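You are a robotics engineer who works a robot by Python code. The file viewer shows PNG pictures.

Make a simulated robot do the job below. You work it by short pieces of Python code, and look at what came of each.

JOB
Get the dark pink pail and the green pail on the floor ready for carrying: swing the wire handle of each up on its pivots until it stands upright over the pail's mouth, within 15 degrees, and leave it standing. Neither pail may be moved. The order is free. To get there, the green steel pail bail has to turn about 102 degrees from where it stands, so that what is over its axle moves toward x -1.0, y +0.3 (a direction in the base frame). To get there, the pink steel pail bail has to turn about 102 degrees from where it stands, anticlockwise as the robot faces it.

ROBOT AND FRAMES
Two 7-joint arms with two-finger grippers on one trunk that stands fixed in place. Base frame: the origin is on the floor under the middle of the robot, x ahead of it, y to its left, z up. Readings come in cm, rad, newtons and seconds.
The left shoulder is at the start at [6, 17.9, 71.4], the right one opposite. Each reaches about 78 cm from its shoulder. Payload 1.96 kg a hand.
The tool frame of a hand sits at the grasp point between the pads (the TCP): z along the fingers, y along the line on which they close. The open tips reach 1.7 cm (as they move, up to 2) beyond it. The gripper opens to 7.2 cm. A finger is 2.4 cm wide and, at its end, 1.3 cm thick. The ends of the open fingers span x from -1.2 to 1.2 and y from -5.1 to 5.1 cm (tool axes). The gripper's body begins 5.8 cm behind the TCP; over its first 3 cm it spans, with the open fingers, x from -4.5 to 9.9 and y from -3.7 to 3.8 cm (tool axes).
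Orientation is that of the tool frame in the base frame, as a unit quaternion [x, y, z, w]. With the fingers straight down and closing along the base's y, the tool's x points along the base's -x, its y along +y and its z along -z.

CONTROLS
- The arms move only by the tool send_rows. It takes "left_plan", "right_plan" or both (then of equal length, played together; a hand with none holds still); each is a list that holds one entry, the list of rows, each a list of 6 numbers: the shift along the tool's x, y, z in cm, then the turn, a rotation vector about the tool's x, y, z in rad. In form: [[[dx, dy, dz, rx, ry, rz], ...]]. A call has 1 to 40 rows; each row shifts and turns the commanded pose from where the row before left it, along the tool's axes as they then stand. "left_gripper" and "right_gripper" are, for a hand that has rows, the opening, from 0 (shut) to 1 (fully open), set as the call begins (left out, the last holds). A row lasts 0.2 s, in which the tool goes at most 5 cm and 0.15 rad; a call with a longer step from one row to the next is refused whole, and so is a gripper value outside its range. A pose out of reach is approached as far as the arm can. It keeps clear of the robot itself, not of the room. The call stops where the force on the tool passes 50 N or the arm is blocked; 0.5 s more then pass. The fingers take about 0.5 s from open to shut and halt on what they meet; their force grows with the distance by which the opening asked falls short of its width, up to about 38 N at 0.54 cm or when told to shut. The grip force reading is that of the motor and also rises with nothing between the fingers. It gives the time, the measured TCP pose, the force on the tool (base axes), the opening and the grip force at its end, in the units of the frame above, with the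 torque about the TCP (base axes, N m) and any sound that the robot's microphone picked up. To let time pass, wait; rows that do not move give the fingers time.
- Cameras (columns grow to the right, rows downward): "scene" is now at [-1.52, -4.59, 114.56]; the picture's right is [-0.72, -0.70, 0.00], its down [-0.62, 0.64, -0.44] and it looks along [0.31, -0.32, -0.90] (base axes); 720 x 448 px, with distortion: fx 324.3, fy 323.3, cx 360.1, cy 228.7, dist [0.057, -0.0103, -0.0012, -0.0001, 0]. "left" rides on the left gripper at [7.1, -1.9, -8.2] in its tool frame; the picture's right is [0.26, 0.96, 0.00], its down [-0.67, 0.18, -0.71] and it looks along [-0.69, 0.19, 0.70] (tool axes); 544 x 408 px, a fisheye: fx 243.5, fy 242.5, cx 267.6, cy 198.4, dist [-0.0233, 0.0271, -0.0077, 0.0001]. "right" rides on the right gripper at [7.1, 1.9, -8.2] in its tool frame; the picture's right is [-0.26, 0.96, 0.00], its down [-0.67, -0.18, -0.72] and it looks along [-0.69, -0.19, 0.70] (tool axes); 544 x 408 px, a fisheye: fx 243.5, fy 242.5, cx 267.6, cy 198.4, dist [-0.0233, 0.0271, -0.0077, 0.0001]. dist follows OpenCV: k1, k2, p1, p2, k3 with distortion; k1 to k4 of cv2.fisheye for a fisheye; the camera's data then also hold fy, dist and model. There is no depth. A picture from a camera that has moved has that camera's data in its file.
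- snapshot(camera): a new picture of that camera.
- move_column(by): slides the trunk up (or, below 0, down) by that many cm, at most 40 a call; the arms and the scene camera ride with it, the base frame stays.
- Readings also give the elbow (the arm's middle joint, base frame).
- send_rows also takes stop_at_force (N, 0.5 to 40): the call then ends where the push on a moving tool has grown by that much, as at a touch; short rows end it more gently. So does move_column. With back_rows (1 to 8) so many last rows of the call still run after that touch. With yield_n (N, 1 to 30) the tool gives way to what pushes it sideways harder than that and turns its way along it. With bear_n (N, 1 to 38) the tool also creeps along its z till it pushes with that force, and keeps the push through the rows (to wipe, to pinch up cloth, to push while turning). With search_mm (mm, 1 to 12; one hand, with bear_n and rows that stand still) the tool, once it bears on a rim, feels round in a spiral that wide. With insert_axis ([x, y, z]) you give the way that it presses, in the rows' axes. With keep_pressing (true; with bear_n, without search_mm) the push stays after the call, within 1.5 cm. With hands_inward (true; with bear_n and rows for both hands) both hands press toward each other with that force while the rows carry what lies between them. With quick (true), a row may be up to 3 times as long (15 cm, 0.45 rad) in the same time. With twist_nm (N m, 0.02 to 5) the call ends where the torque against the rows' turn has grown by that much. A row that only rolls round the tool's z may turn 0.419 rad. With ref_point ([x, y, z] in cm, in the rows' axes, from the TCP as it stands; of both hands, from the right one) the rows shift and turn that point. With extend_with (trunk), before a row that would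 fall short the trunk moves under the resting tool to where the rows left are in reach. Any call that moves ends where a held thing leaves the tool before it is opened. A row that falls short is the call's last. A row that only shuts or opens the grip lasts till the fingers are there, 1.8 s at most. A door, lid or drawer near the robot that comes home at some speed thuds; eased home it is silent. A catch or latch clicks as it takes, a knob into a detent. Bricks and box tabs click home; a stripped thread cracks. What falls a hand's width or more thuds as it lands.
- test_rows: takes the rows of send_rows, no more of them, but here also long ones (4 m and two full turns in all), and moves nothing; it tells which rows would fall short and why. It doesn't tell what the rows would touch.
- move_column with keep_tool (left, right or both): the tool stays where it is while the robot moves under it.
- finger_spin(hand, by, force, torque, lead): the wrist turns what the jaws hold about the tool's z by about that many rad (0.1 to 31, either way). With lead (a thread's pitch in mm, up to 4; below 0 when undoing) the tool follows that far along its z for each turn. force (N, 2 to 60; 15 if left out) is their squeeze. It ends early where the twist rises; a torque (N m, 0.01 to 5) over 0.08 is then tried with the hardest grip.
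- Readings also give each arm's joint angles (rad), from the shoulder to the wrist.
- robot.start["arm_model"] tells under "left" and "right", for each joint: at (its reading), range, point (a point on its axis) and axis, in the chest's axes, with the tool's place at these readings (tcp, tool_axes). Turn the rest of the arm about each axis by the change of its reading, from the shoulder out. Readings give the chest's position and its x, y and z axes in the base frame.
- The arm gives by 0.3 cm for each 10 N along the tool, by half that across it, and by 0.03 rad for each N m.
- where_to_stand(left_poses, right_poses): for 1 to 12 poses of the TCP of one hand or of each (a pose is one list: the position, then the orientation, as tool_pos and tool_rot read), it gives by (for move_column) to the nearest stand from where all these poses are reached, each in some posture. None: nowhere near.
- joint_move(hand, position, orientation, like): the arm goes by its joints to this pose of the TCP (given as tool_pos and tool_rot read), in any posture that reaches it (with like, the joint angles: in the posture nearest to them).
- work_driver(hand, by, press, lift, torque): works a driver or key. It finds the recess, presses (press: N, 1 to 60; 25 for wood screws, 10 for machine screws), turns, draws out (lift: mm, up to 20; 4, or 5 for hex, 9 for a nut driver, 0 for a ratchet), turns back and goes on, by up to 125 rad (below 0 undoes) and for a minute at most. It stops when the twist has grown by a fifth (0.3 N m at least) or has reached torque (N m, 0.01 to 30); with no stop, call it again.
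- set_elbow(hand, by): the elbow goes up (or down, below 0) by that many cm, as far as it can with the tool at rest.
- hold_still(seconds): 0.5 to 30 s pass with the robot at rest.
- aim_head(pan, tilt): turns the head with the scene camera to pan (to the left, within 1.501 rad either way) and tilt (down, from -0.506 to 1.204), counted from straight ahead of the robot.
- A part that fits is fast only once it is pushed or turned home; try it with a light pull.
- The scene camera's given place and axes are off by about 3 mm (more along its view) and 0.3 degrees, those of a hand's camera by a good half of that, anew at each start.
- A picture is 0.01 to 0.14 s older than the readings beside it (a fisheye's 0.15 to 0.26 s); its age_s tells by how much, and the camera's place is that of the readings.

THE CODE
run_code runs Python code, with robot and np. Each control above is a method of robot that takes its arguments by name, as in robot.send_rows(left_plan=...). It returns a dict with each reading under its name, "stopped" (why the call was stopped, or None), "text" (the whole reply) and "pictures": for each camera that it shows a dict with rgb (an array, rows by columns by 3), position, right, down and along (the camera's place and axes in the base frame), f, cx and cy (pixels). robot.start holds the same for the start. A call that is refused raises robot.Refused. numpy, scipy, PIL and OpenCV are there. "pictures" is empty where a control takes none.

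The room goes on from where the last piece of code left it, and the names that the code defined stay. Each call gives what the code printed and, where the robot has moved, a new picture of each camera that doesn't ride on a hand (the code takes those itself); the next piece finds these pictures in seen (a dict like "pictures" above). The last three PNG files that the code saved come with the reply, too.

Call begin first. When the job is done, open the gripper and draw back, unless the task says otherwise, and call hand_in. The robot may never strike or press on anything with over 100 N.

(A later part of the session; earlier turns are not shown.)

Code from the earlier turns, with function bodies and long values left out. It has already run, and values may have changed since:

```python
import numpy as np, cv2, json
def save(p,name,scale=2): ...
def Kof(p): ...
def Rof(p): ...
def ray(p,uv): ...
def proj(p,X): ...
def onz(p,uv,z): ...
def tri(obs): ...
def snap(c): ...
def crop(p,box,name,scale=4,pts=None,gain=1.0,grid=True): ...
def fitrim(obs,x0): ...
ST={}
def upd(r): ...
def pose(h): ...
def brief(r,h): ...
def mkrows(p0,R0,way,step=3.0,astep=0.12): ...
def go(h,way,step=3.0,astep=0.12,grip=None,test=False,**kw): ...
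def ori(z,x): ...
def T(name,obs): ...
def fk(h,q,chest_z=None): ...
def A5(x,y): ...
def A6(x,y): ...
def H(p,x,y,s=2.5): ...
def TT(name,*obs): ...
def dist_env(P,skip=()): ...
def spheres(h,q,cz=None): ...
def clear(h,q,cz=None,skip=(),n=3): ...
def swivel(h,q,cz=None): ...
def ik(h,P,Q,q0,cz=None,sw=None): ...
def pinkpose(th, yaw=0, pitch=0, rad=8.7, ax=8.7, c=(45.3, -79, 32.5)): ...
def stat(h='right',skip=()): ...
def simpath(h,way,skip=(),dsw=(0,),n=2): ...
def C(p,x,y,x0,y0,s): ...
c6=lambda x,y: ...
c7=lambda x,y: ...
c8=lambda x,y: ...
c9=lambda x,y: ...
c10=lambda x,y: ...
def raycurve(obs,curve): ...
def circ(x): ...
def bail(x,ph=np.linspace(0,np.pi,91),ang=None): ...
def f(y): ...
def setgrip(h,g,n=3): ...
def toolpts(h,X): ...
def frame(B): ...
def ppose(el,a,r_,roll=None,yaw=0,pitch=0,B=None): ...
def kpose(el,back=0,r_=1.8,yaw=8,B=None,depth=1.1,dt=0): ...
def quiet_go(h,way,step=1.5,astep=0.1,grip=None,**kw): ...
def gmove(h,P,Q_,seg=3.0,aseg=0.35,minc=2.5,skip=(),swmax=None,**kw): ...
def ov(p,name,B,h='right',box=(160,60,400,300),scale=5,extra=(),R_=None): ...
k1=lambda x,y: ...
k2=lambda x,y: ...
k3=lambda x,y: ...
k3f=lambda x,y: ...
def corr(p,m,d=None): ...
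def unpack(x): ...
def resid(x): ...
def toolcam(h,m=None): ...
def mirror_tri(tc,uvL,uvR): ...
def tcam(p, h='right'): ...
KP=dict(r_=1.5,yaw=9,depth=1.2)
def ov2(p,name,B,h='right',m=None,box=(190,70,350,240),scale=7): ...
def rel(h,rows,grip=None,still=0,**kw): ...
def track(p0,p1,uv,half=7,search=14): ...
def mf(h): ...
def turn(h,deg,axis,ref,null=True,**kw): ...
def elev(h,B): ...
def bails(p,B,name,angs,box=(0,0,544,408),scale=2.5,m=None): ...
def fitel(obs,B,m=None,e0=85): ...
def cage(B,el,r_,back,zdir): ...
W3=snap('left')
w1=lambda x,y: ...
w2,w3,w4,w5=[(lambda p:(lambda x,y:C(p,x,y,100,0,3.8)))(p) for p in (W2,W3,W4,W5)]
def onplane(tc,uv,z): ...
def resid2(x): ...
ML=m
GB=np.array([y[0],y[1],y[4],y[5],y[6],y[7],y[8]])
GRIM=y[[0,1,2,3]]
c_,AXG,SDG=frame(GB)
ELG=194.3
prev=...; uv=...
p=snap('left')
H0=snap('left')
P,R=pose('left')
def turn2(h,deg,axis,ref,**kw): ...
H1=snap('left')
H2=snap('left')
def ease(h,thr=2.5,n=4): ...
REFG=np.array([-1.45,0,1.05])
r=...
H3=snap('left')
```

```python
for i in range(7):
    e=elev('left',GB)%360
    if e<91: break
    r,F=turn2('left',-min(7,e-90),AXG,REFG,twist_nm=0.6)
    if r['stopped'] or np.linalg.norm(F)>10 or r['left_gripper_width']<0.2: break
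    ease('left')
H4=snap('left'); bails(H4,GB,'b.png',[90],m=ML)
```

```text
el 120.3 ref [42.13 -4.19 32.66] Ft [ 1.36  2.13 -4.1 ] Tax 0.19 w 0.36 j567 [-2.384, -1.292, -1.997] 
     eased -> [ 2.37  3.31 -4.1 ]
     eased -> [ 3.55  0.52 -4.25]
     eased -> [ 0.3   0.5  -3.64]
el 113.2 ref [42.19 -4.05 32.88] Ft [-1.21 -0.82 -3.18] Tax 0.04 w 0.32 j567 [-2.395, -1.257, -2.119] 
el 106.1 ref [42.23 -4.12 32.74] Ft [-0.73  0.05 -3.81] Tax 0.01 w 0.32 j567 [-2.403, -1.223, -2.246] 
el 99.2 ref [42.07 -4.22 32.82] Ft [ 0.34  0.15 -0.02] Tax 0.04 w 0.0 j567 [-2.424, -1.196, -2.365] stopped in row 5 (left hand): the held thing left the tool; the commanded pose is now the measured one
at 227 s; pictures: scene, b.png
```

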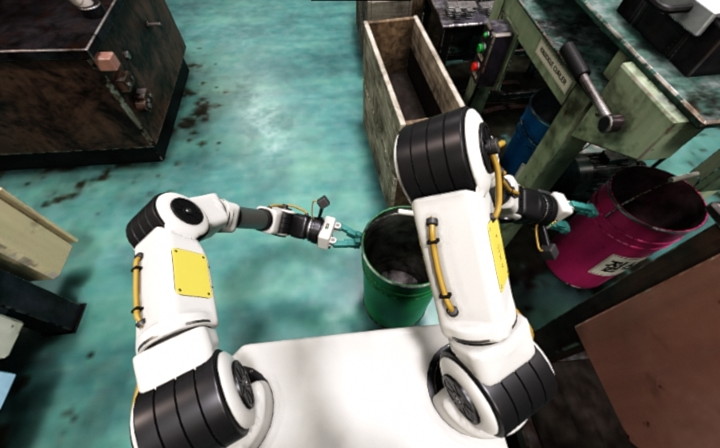

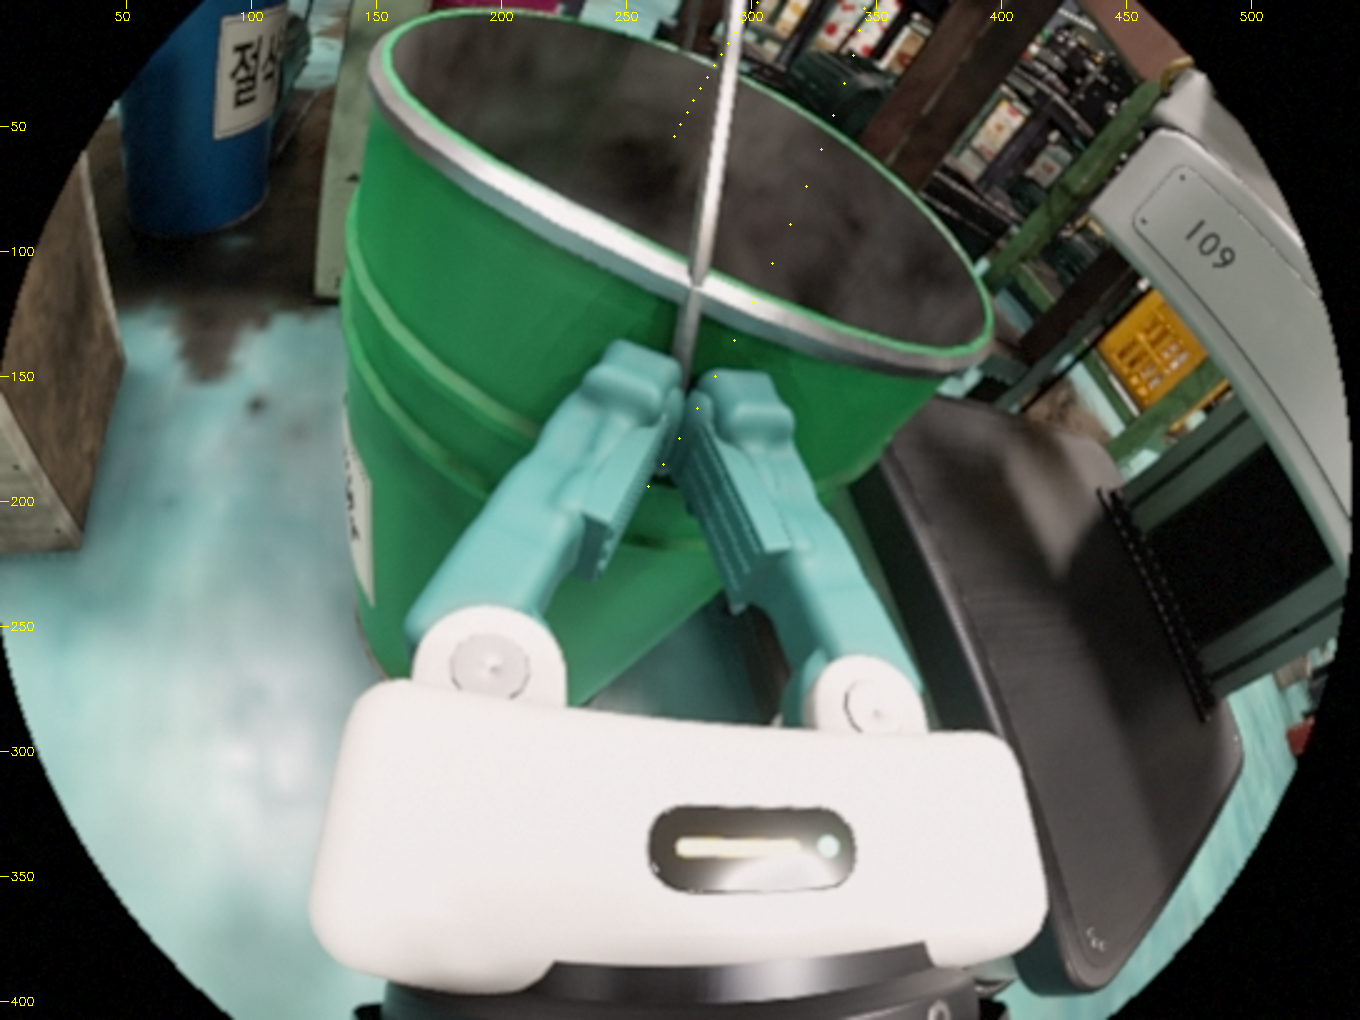

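```python
r=rel('left',[[0,0,-1.0,0,0,0]]*2,still=2); r=rel('left',[],grip=0.3,still=4)
P,Q_=kpose(92,5,B=np.array([38.7,-15.4,32.5,np.arctan2(0.96,0.29),11.9,12.5,0]),**KP); ok=gmove('left',P,Q_,seg=5)
H5=snap('left')
crop(corr(H5,ML),(100,0,450,280),'a.png',3.8,gain=1.3,pts=[circ(GRIM),bail(GB,ang=np.pi/2)])
crop(corr(W3,ML),(100,0,450,280),'b.png',3.8,gain=1.3,pts=[circ(GRIM),bail(GB)])
S9=snap('scene'); crop(S9,(340,180,460,340),'c.png',7,gain=1.3,pts=[circ(GRIM)[::2]])
```

```text
[43.83, 1.88, 35.0] F [0.2, -0.2, -0.5] sw 36 [(11.2, 'green', 'hand'), (24.9, 'base', 'hand')] j6 -1.264
at 231 s; pictures: scene, a.png, b.png, c.png
```

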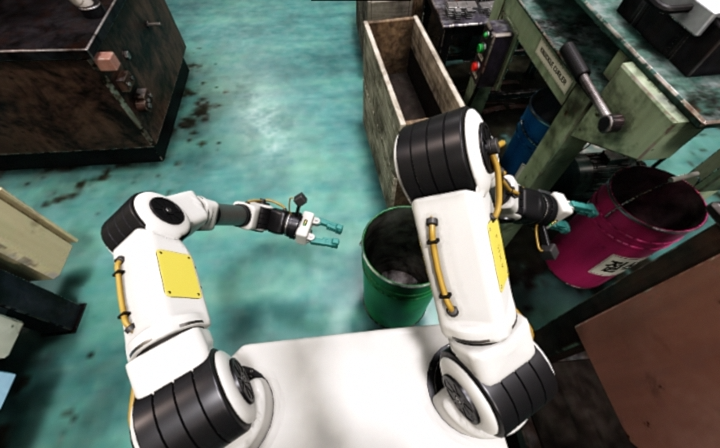

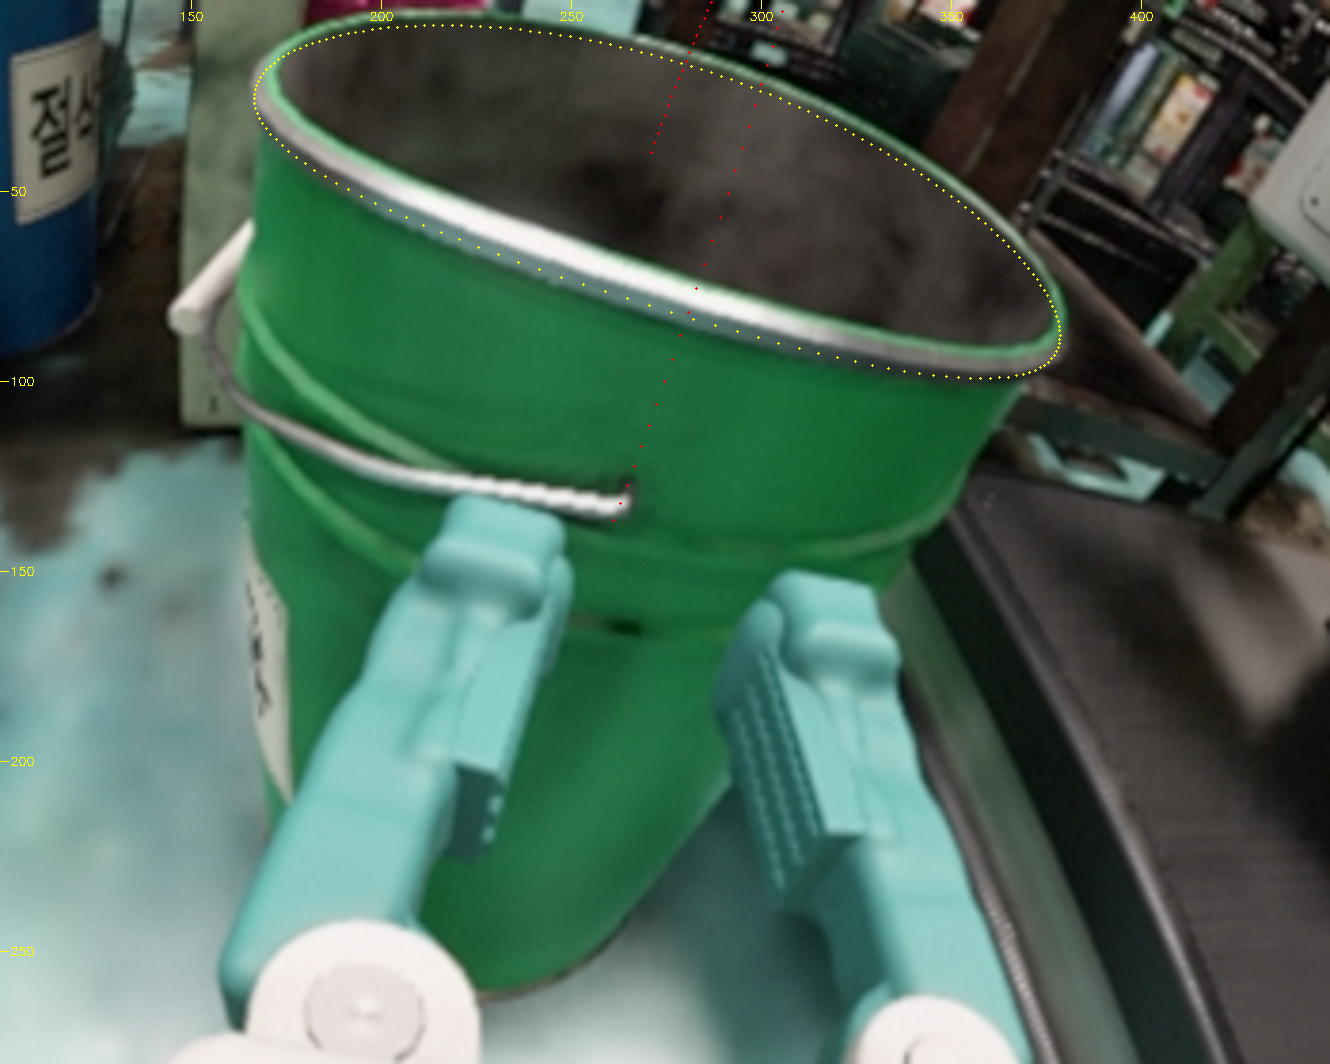

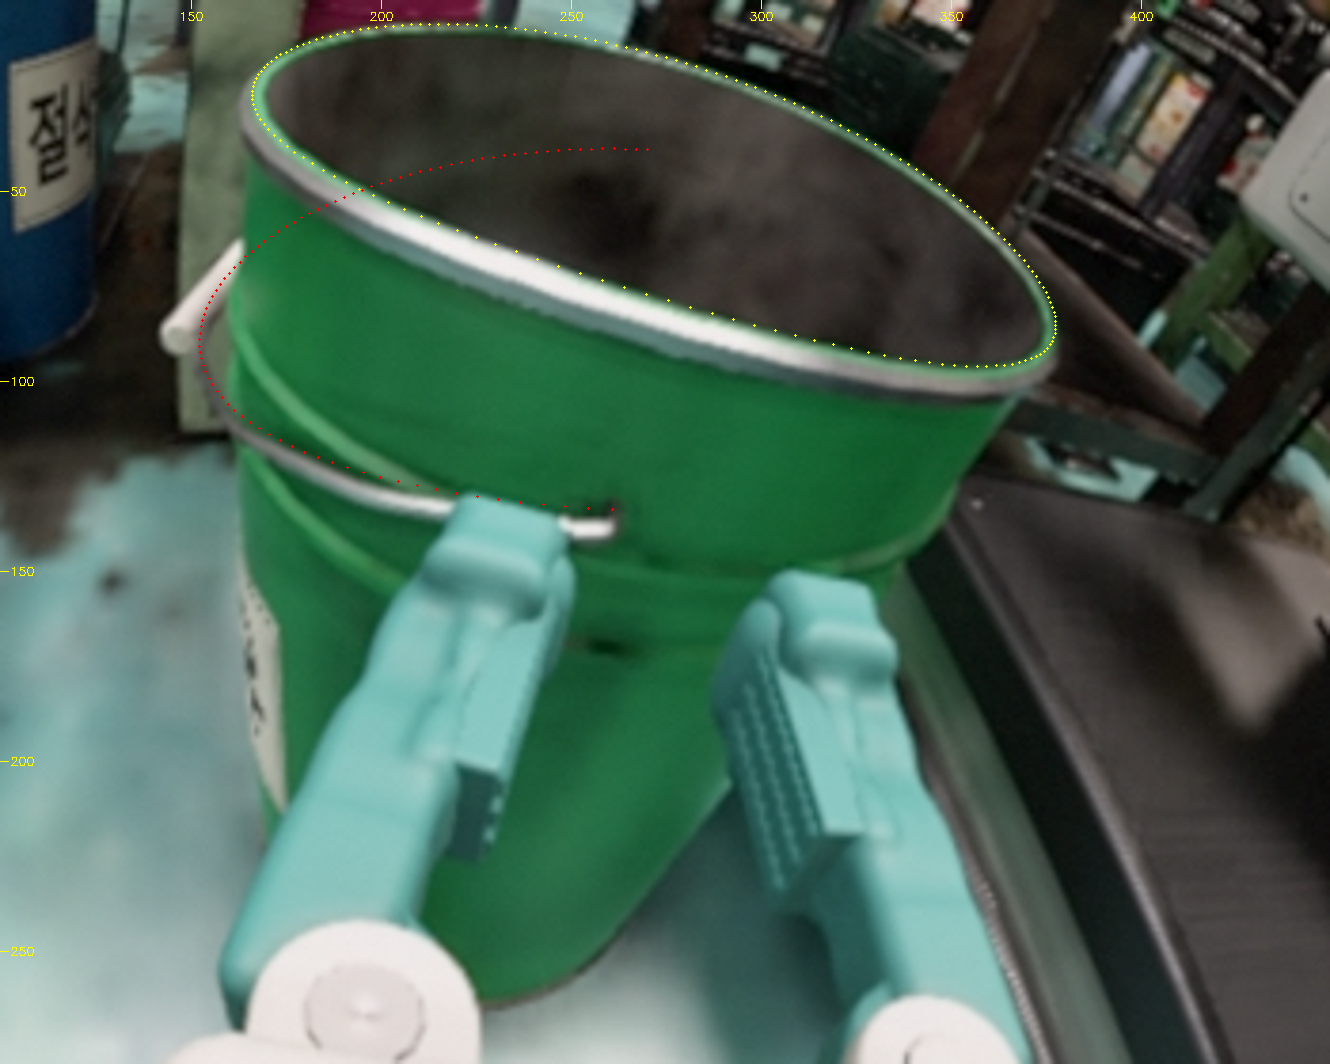

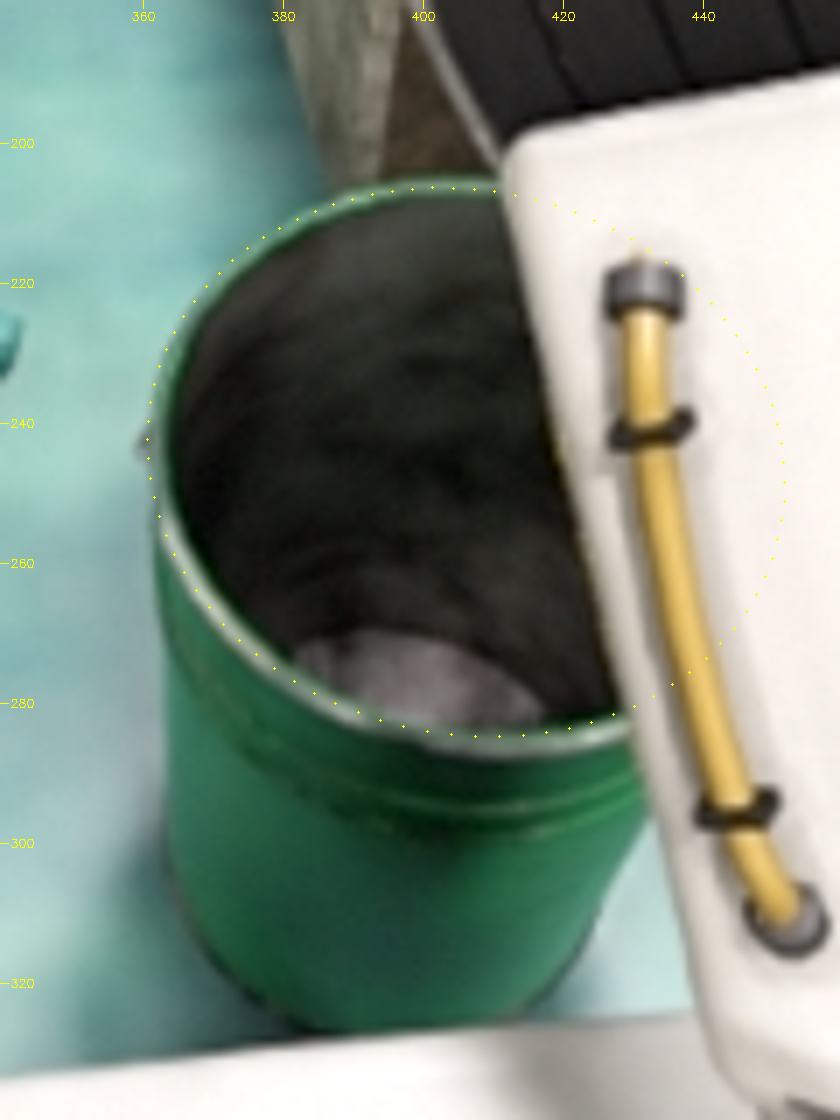

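```python
GB0=np.array([38.7,-15.4,32.5,np.arctan2(0.96,0.29),11.9,12.5,0])
P,Q_=kpose(142,5,B=GB0,**KP); ok=gmove('left',P,Q_,seg=5,aseg=0.6)
H6=snap('left'); crop(H6,(100,0,450,280),'a.png',3.8,gain=1.3)
P,Q_=kpose(193,4,B=GB0,**KP); ok=gmove('left',P,Q_,seg=5,aseg=0.5)
H7=snap('left'); crop(H7,(100,0,450,280),'b.png',3.8,gain=1.3)
Gp=snap('right'); crop(Gp,(100,0,450,250),'c.png',3.5,gain=1.3)
```

```text
[44.76, 1.55, 34.48] F [-0.4, -0.5, 0.6] sw 30 [(11.1, 'green', 'hand'), (25.7, 'base', 'hand')] j6 -1.4 
   [46.02, 1.2, 33.96] F [0.3, 0.4, -0.8] sw 27 [(11.0, 'green', 'hand'), (25.2, 'wood', 'hand')] j6 -1.531 
   [45.89, 0.48, 32.98] F [-0.6, 0.0, 0.0] sw 24 [(10.5, 'green', 'hand'), (24.1, 'wood', 'hand')] j6 -1.644 
   [45.68, 0.35, 31.87] F [0.5, 0.9, 0.4] sw 21 [(10.3, 'green', 'hand'), (24.5, 'base', 'hand')] j6 -1.724
at 237 s; pictures: scene, a.png, b.png, c.png
```

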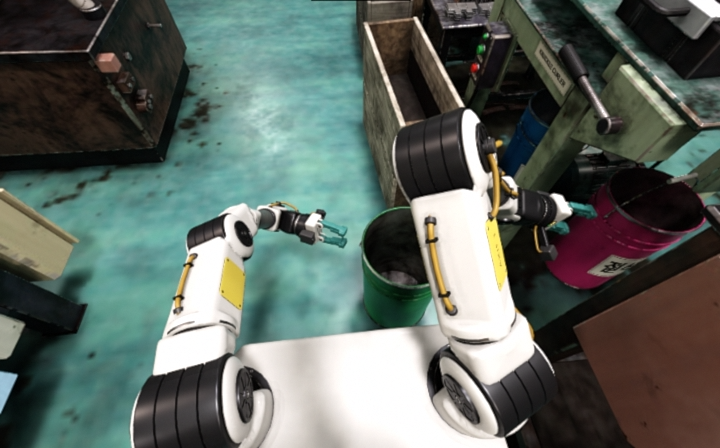

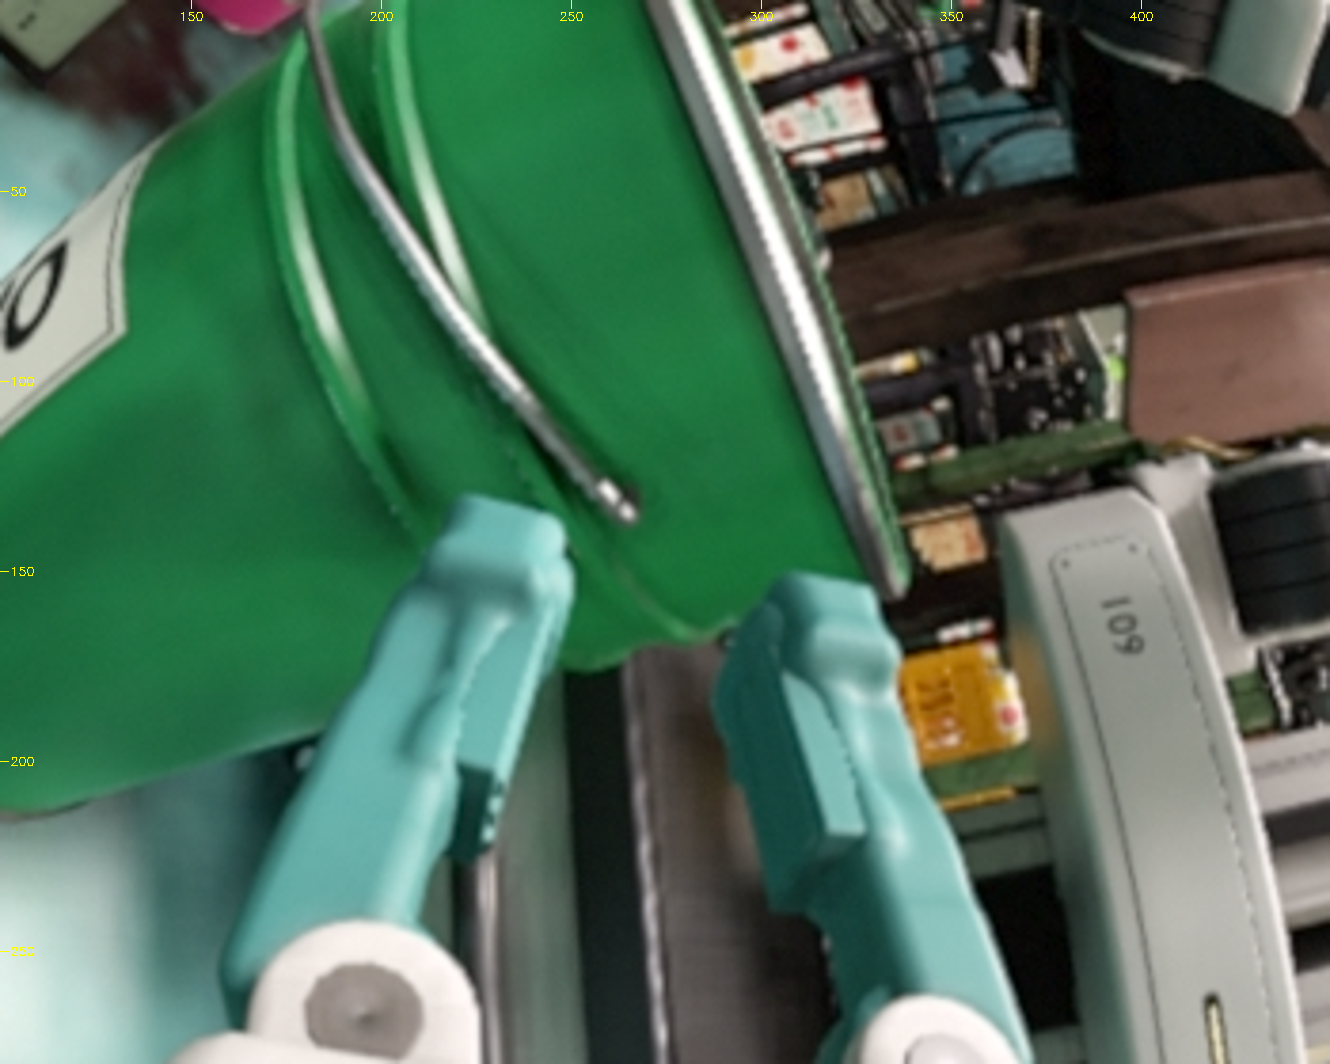

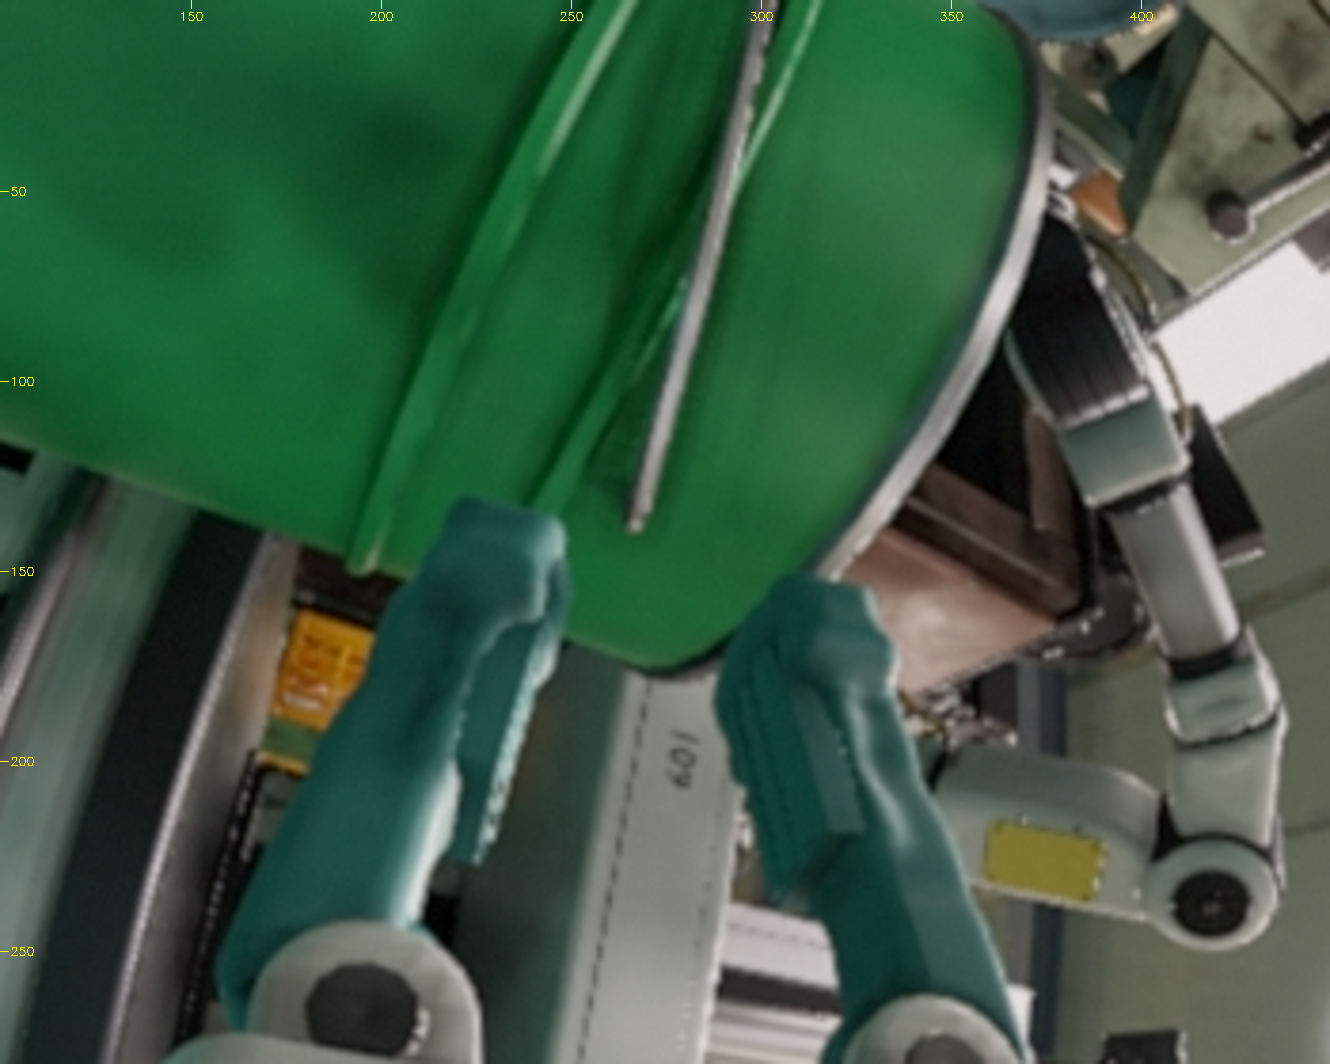

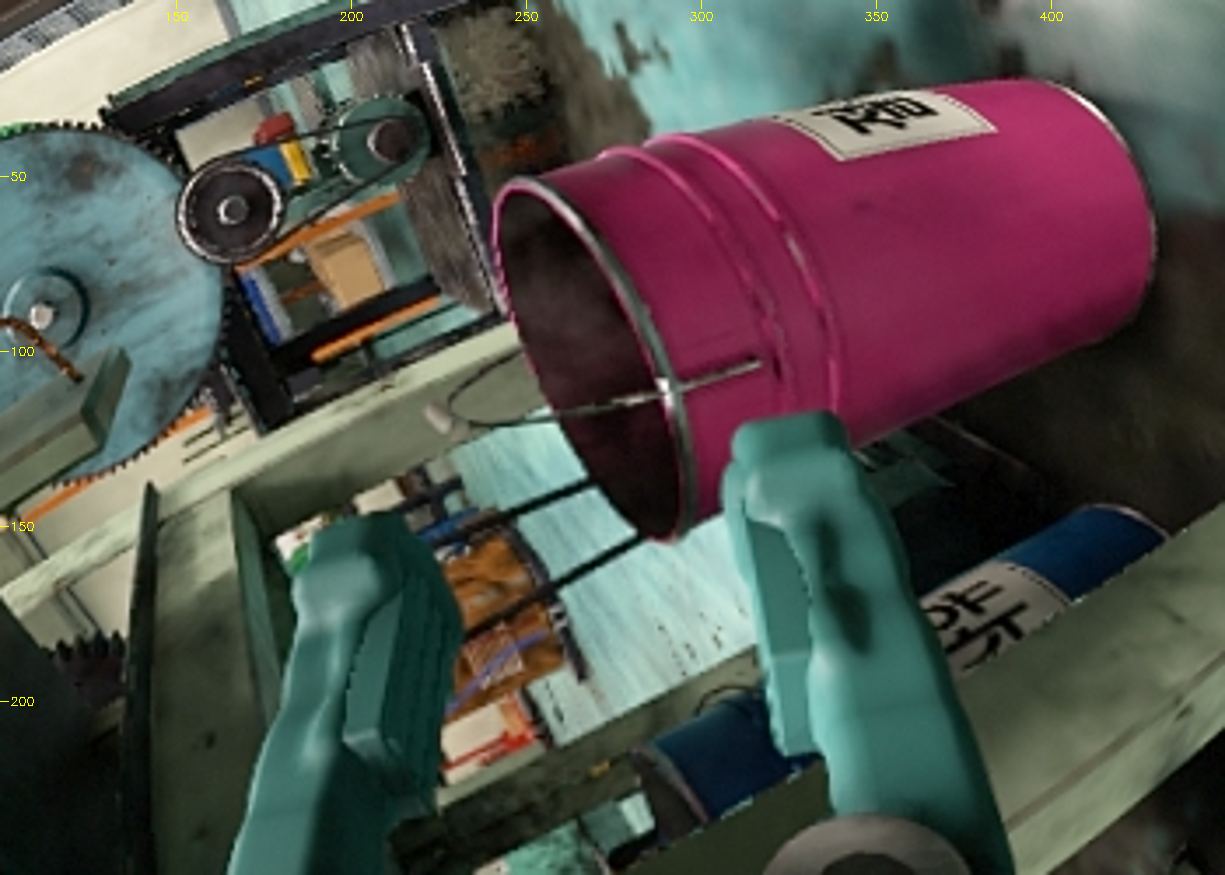

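```python
Xn,e=tri([(corr(p,ML),C(p,x,y,100,0,3.8)[1]) for p,x,y in [(H5,624,504),(H6,628,514),(H7,636,523)]]); print(Xn,e)
Xo,e=tri([(corr(p,ML),uv) for p,uv in [w3(612,527),w4(624,522),w5(630,557)]]); print(Xo,e,'shift',Xn-Xo)
GB2=GB.copy(); GB2[:2]+=(Xn-bail(GB,0)[0])[:2]; print(GB2)
KG=dict(r_=0.85,yaw=0.5,depth=1.2)
P,Q_=kpose(ELG,0.8,B=GB2,**KG); ok=gmove('left',P,Q_,seg=1.8,grip=0.17)
r=rel('left',[],still=4); print(mf('left'))
W7=snap('left'); ov2(W7,'a.png',GB2,h='left',m=ML)
P,R=pose('left'); print('pivot in tool',R.inv().apply(bail(GB2,0)[0]-P))
```

```text
[41.93 -4.9  32.5 ] [array([-0.7, -0.1]), array([0.9, 0.5]), array([-0.5, -0.4])]
[42.35 -4.18 32.54] [array([-1.1, -3. ]), array([-1.1,  2.2]), array([-0.6,  0.6])] shift [-0.42 -0.72 -0.04]
[ 38.61 -15.97  32.56   1.28  11.56  12.22   3.4 ]
   [44.87, -0.79, 32.07] F [0.6, 0.0, 0.6] sw 22 [(8.9, 'green', 'hand'), (23.6, 'base', 'hand')] j6 -1.625 
   [43.97, -2.08, 32.2] F [-0.3, 0.0, -0.4] sw 25 [(7.5, 'green', 'hand'), (22.8, 'base', 'hand')] j6 -1.527 
   [43.43, -3.15, 32.48] F [0.7, 0.4, 0.0] sw 26 [(6.2, 'green', 'hand'), (22.0, 'base', 'hand')] j6 -1.44 
[ 0.09 -0.08 -0.09]
pivot in tool [-0.91 -0.14  2.12]
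at 240 s; pictures: scene, a.png
```

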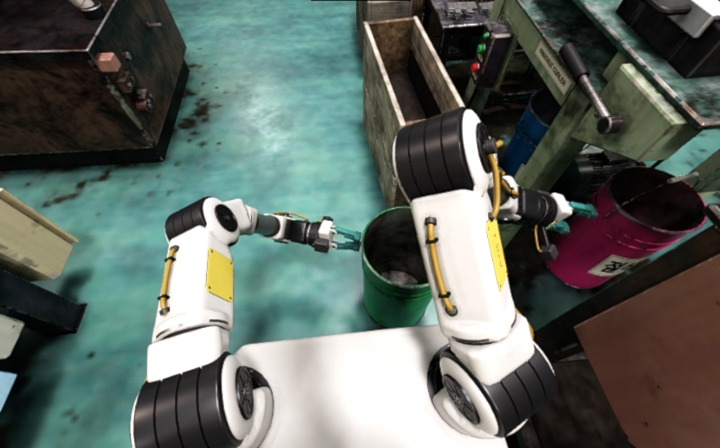

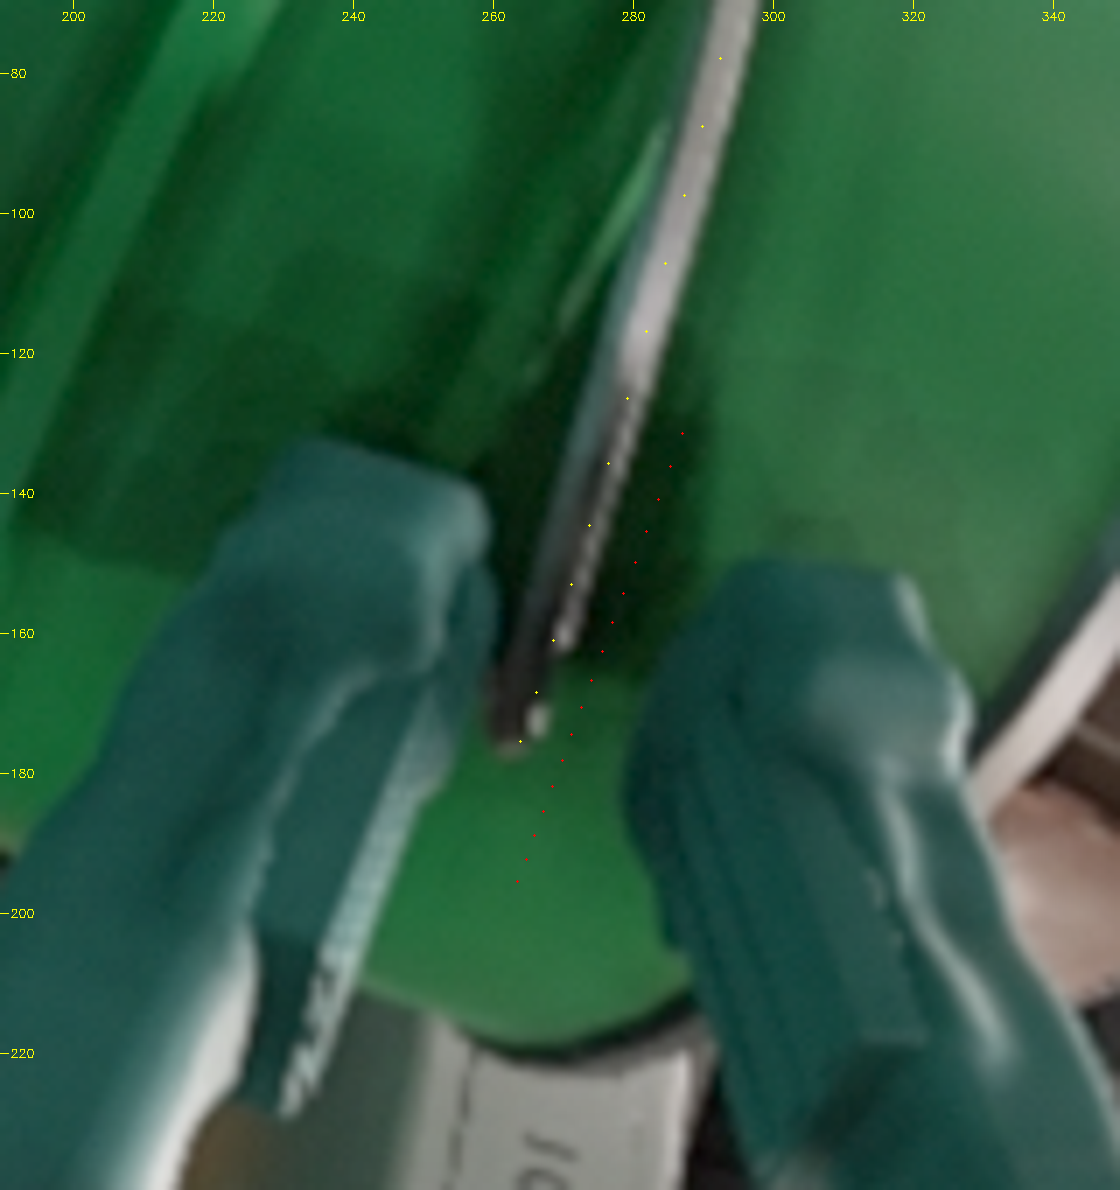

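```python
prev=W7; uv=np.array([263.5,174.5])
steps=[[0,-0.2,0.1],[0,0,0.3],[0,0,0.25]]+[[0,0,0.1]]*8
for i,s_ in enumerate(steps):
    r=rel('left',[s_+[0,0,0]],still=6); p=snap('left')
    uv2,sc=track(prev,p,uv,5,8); prev=p; dv=uv2[1]-uv[1]; uv=uv2
    Ft=pose('left')[1].inv().apply(mf('left'))
    print(i,r['left_tool_pos'],'Ft',Ft,'uv',uv,sc,'dv',dv)
    if Ft[2]<-0.7 or np.linalg.norm(Ft)>1.5: break
ov2(p,'a.png',GB2,h='left',m=ML)
```

```text
0 [43.42, -3.36, 32.33] Ft [0.14 0.03 0.26] uv [265.75 175.5 ] 0.87 dv 1.0
1 [43.25, -3.61, 32.23] Ft [-0.05 -0.25 -0.21] uv [267.25 169.5 ] 0.72 dv -6.0
2 [43.15, -3.98, 32.25] Ft [0.14 0.   0.03] uv [268.75 171.25] 0.95 dv 1.75
3 [43.07, -4.06, 32.27] Ft [-0.17 -0.12  0.25] uv [268.75 172.  ] 0.99 dv 0.75
4 [43.15, -4.13, 32.24] Ft [-0.13 -0.09  0.  ] uv [268.5  171.75] 0.99 dv -0.25
5 [43.25, -4.23, 32.17] Ft [ 0.49  1.17 -2.8 ] uv [269.   174.25] 0.99 dv 2.5
at 249 s; pictures: scene, a.png
```

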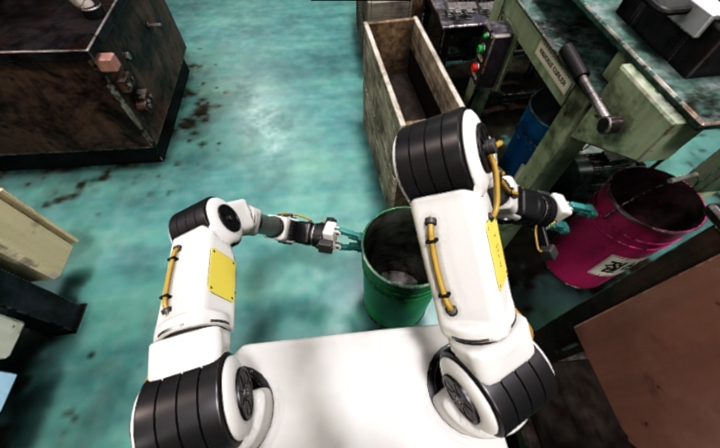

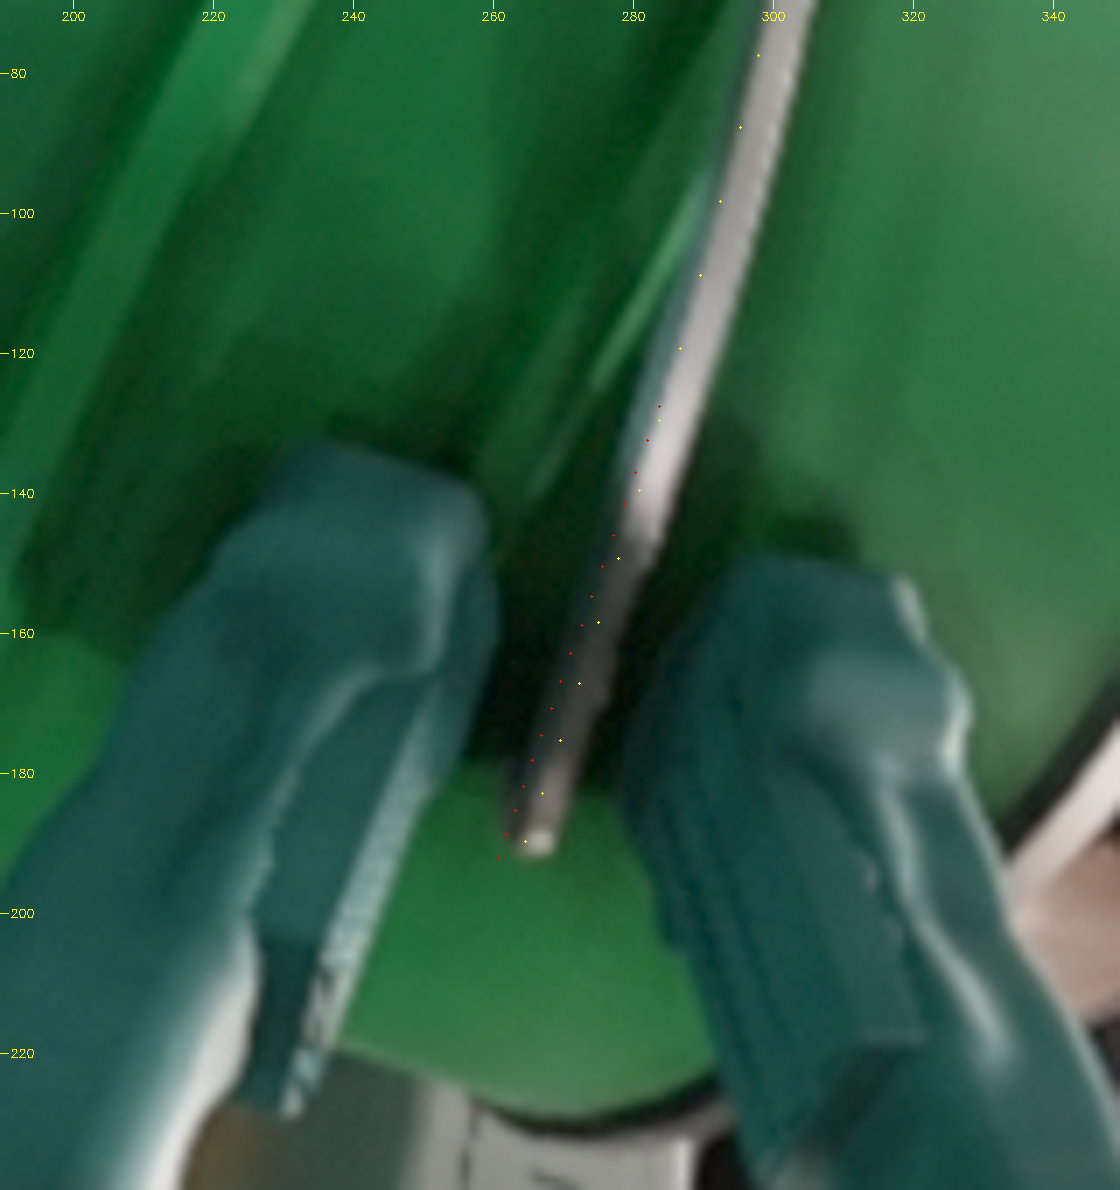

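```python
r=rel('left',[[-0.1,0.1,-0.15,0,0,0]],still=6); print(pose('left')[1].inv().apply(mf('left')))
r=rel('left',[],grip=0.018,still=8); r=rel('left',[],still=4); brief(r,'left'); print('Ft',pose('left')[1].inv().apply(mf('left')))
J0=snap('left'); crop(J0,(190,70,350,240),'a.png',6,gain=1.5)
REFG=np.array([-1.05,0,1.05]); P,R=pose('left'); print('ref0',P+R.apply(REFG),'axis in tool',R.inv().apply(AXG))
def run_turn(target,maxn):
    for i in range(maxn):
        e=elev('left',GB)%360
        if e<target+0.7: return True
        r,F=turn2('left',-min(6,e-target),AXG,REFG,twist_nm=0.6)
        Ft=pose('left')[1].inv().apply(F)
        if r['stopped'] or np.linalg.norm(F)>10 or r['left_gripper_width']<0.34 or Ft[2]<-2.5: print('check'); return False
        ease('left',thr=2.5,n=3)
    return True
if r['left_gripper_width']>0.3 and np.linalg.norm(mf('left'))<6:
    ease('left'); run_turn(160,6)
J1=snap('left'); crop(J1,(0,0,544,408),'b.png',2,gain=1.3); print(ST['left_grasp_force'])
```

```text
[-0.06 -0.1   0.06]
t 253.6 stop None | left [43.06, -4.1, 32.28] [0.705, -0.017, -0.193, 0.682] F [-0.5, 0.3, 0.4] T [0.03, -0.02, -0.03] w 0.41 gf 36.0 
   q [0.192, 1.524, 0.38, 1.267, -2.149, -1.422, -0.831] elb [32.96, 21.78, 58.49] chest 60.41
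Ft [-0.69 -0.34 -0.34]
ref0 [41.78 -4.8  32.55] axis in tool [-0.01  0.   -1.  ]
el 188.3 ref [41.76 -4.73 32.65] Ft [ 1.99 -0.34 -0.69] Tax 0.03 w 0.41 j567 [-2.157, -1.417, -0.934] 
el 181.9 ref [41.76 -4.75 32.53] Ft [-0.64 -3.11 -0.33] Tax 0.02 w 0.41 j567 [-2.171, -1.408, -1.038] 
     eased -> [-1.02 -2.14 -0.09]
el 176.0 ref [41.77 -4.72 32.59] Ft [-0.39 -2.87 -0.17] Tax 0.01 w 0.41 j567 [-2.18, -1.401, -1.138] 
     eased -> [-0.1  -1.36 -2.79]
el 170.1 ref [41.77 -4.69 32.61] Ft [ 1.6   1.57 -2.15] Tax 0.08 w 0.41 j567 [-2.19, -1.395, -1.237] 
el 164.2 ref [41.85 -4.75 32.52] Ft [ 2.55  0.95 -0.52] Tax 0.04 w 0.41 j567 [-2.201, -1.388, -1.339] 
     eased -> [ 2.11 -0.76 -0.86]
el 160.1 ref [41.68 -4.74 32.53] Ft [-0.62 -3.45 -1.31] Tax -0.02 w 0.41 j567 [-2.208, -1.379, -1.412] 
     eased -> [-0.92 -1.26 -2.41]
35.4
at 266 s; pictures: scene, a.png, b.png
```

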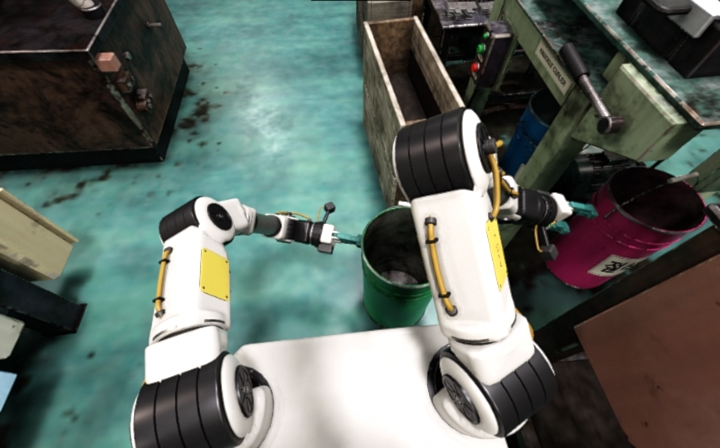

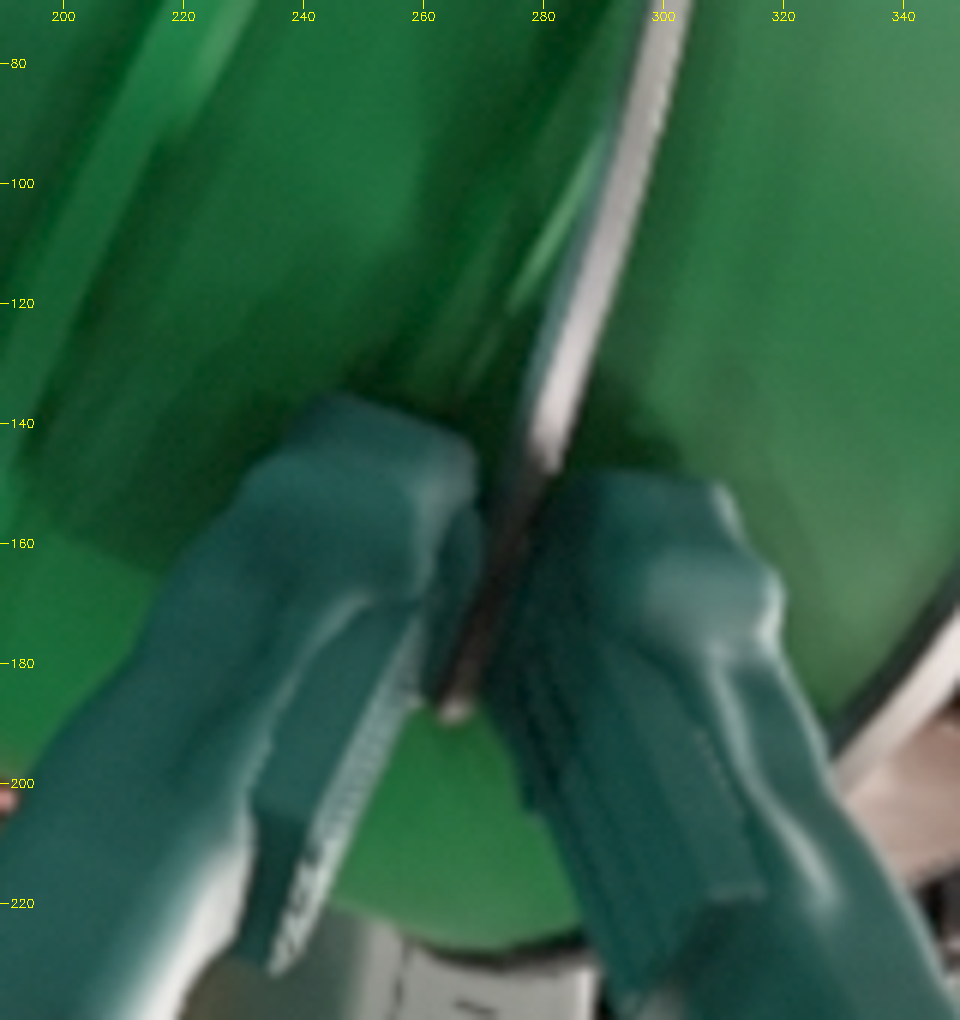

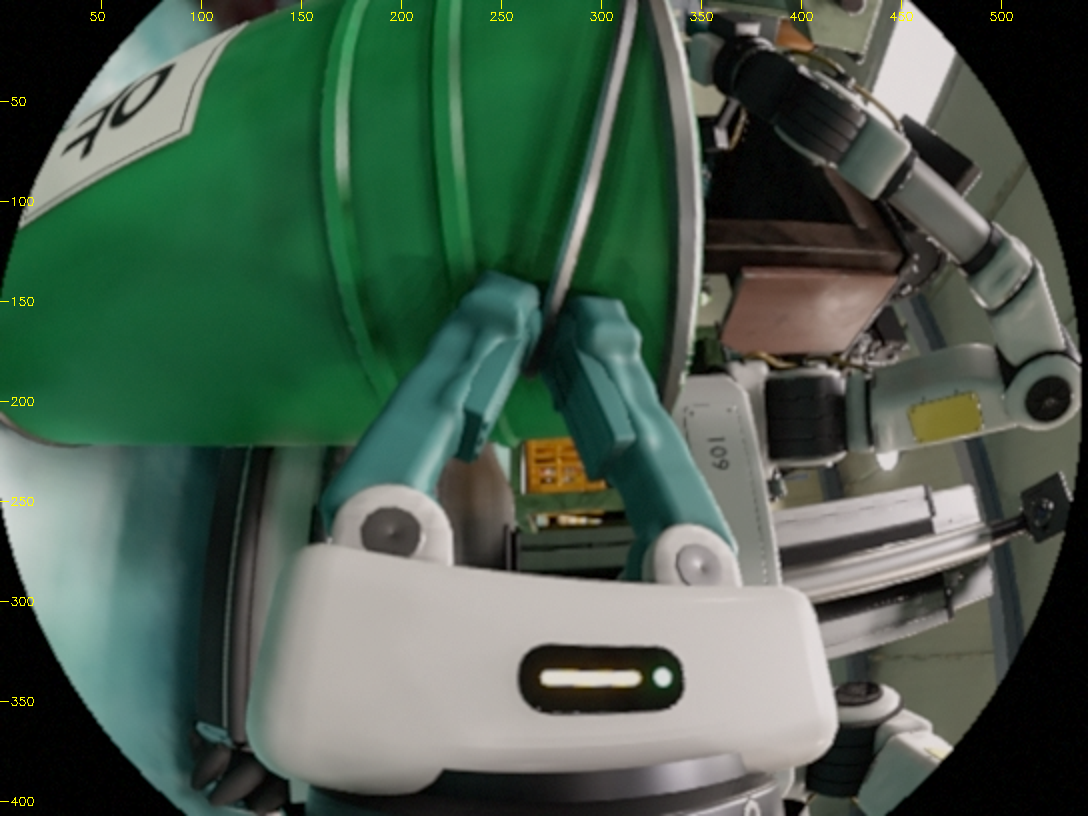

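```python
REFG=np.array([-0.95,0,1.05])
def ease(h,thr=2.5,n=3):
    for k in range(n):
        Ft=pose(h)[1].inv().apply(mf(h))
        if np.linalg.norm(Ft[:2])<thr and Ft[2]>-2.0: break
        sh=np.clip(Ft*np.array([0.009,0.009,0.018]),-0.08,0.08); rel(h,[np.r_[sh,0,0,0]],still=4)
        print('     eased ->',pose(h)[1].inv().apply(mf(h)),ST[h+'_gripper_width'])
ease('left'); print(run_turn(124,7))
J2=snap('left'); crop(J2,(190,70,350,240),'a.png',6,gain=1.3)
```

```text
eased -> [ 0.96 -1.96 -1.24] 0.41
el 154.3 ref [41.87 -4.8  32.54] Ft [ 2.46  0.66 -1.  ] Tax 0.05 w 0.41 j567 [-2.243, -1.36, -1.497] 
     eased -> [-0.55  0.61 -0.31] 0.41
el 147.9 ref [41.82 -4.72 32.63] Ft [-1.67  1.32 -0.26] Tax 0.09 w 0.41 j567 [-2.258, -1.358, -1.6] 
el 142.0 ref [41.87 -4.72 32.67] Ft [ 0.99 -0.07 -0.35] Tax 0.02 w 0.41 j567 [-2.271, -1.347, -1.7] 
el 136.3 ref [41.77 -4.7  32.58] Ft [ 2.23  1.09 -0.86] Tax 0.04 w 0.41 j567 [-2.283, -1.335, -1.798] 
el 130.0 ref [41.86 -4.71 32.65] Ft [ 0.55  1.24 -0.67] Tax 0.02 w 0.41 j567 [-2.297, -1.33, -1.902] 
el 124.2 ref [41.95 -4.7  32.55] Ft [ 0.43 -0.14 -0.51] Tax 0.03 w 0.41 j567 [-2.309, -1.319, -2.004] 
True
at 276 s; pictures: scene, a.png
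```

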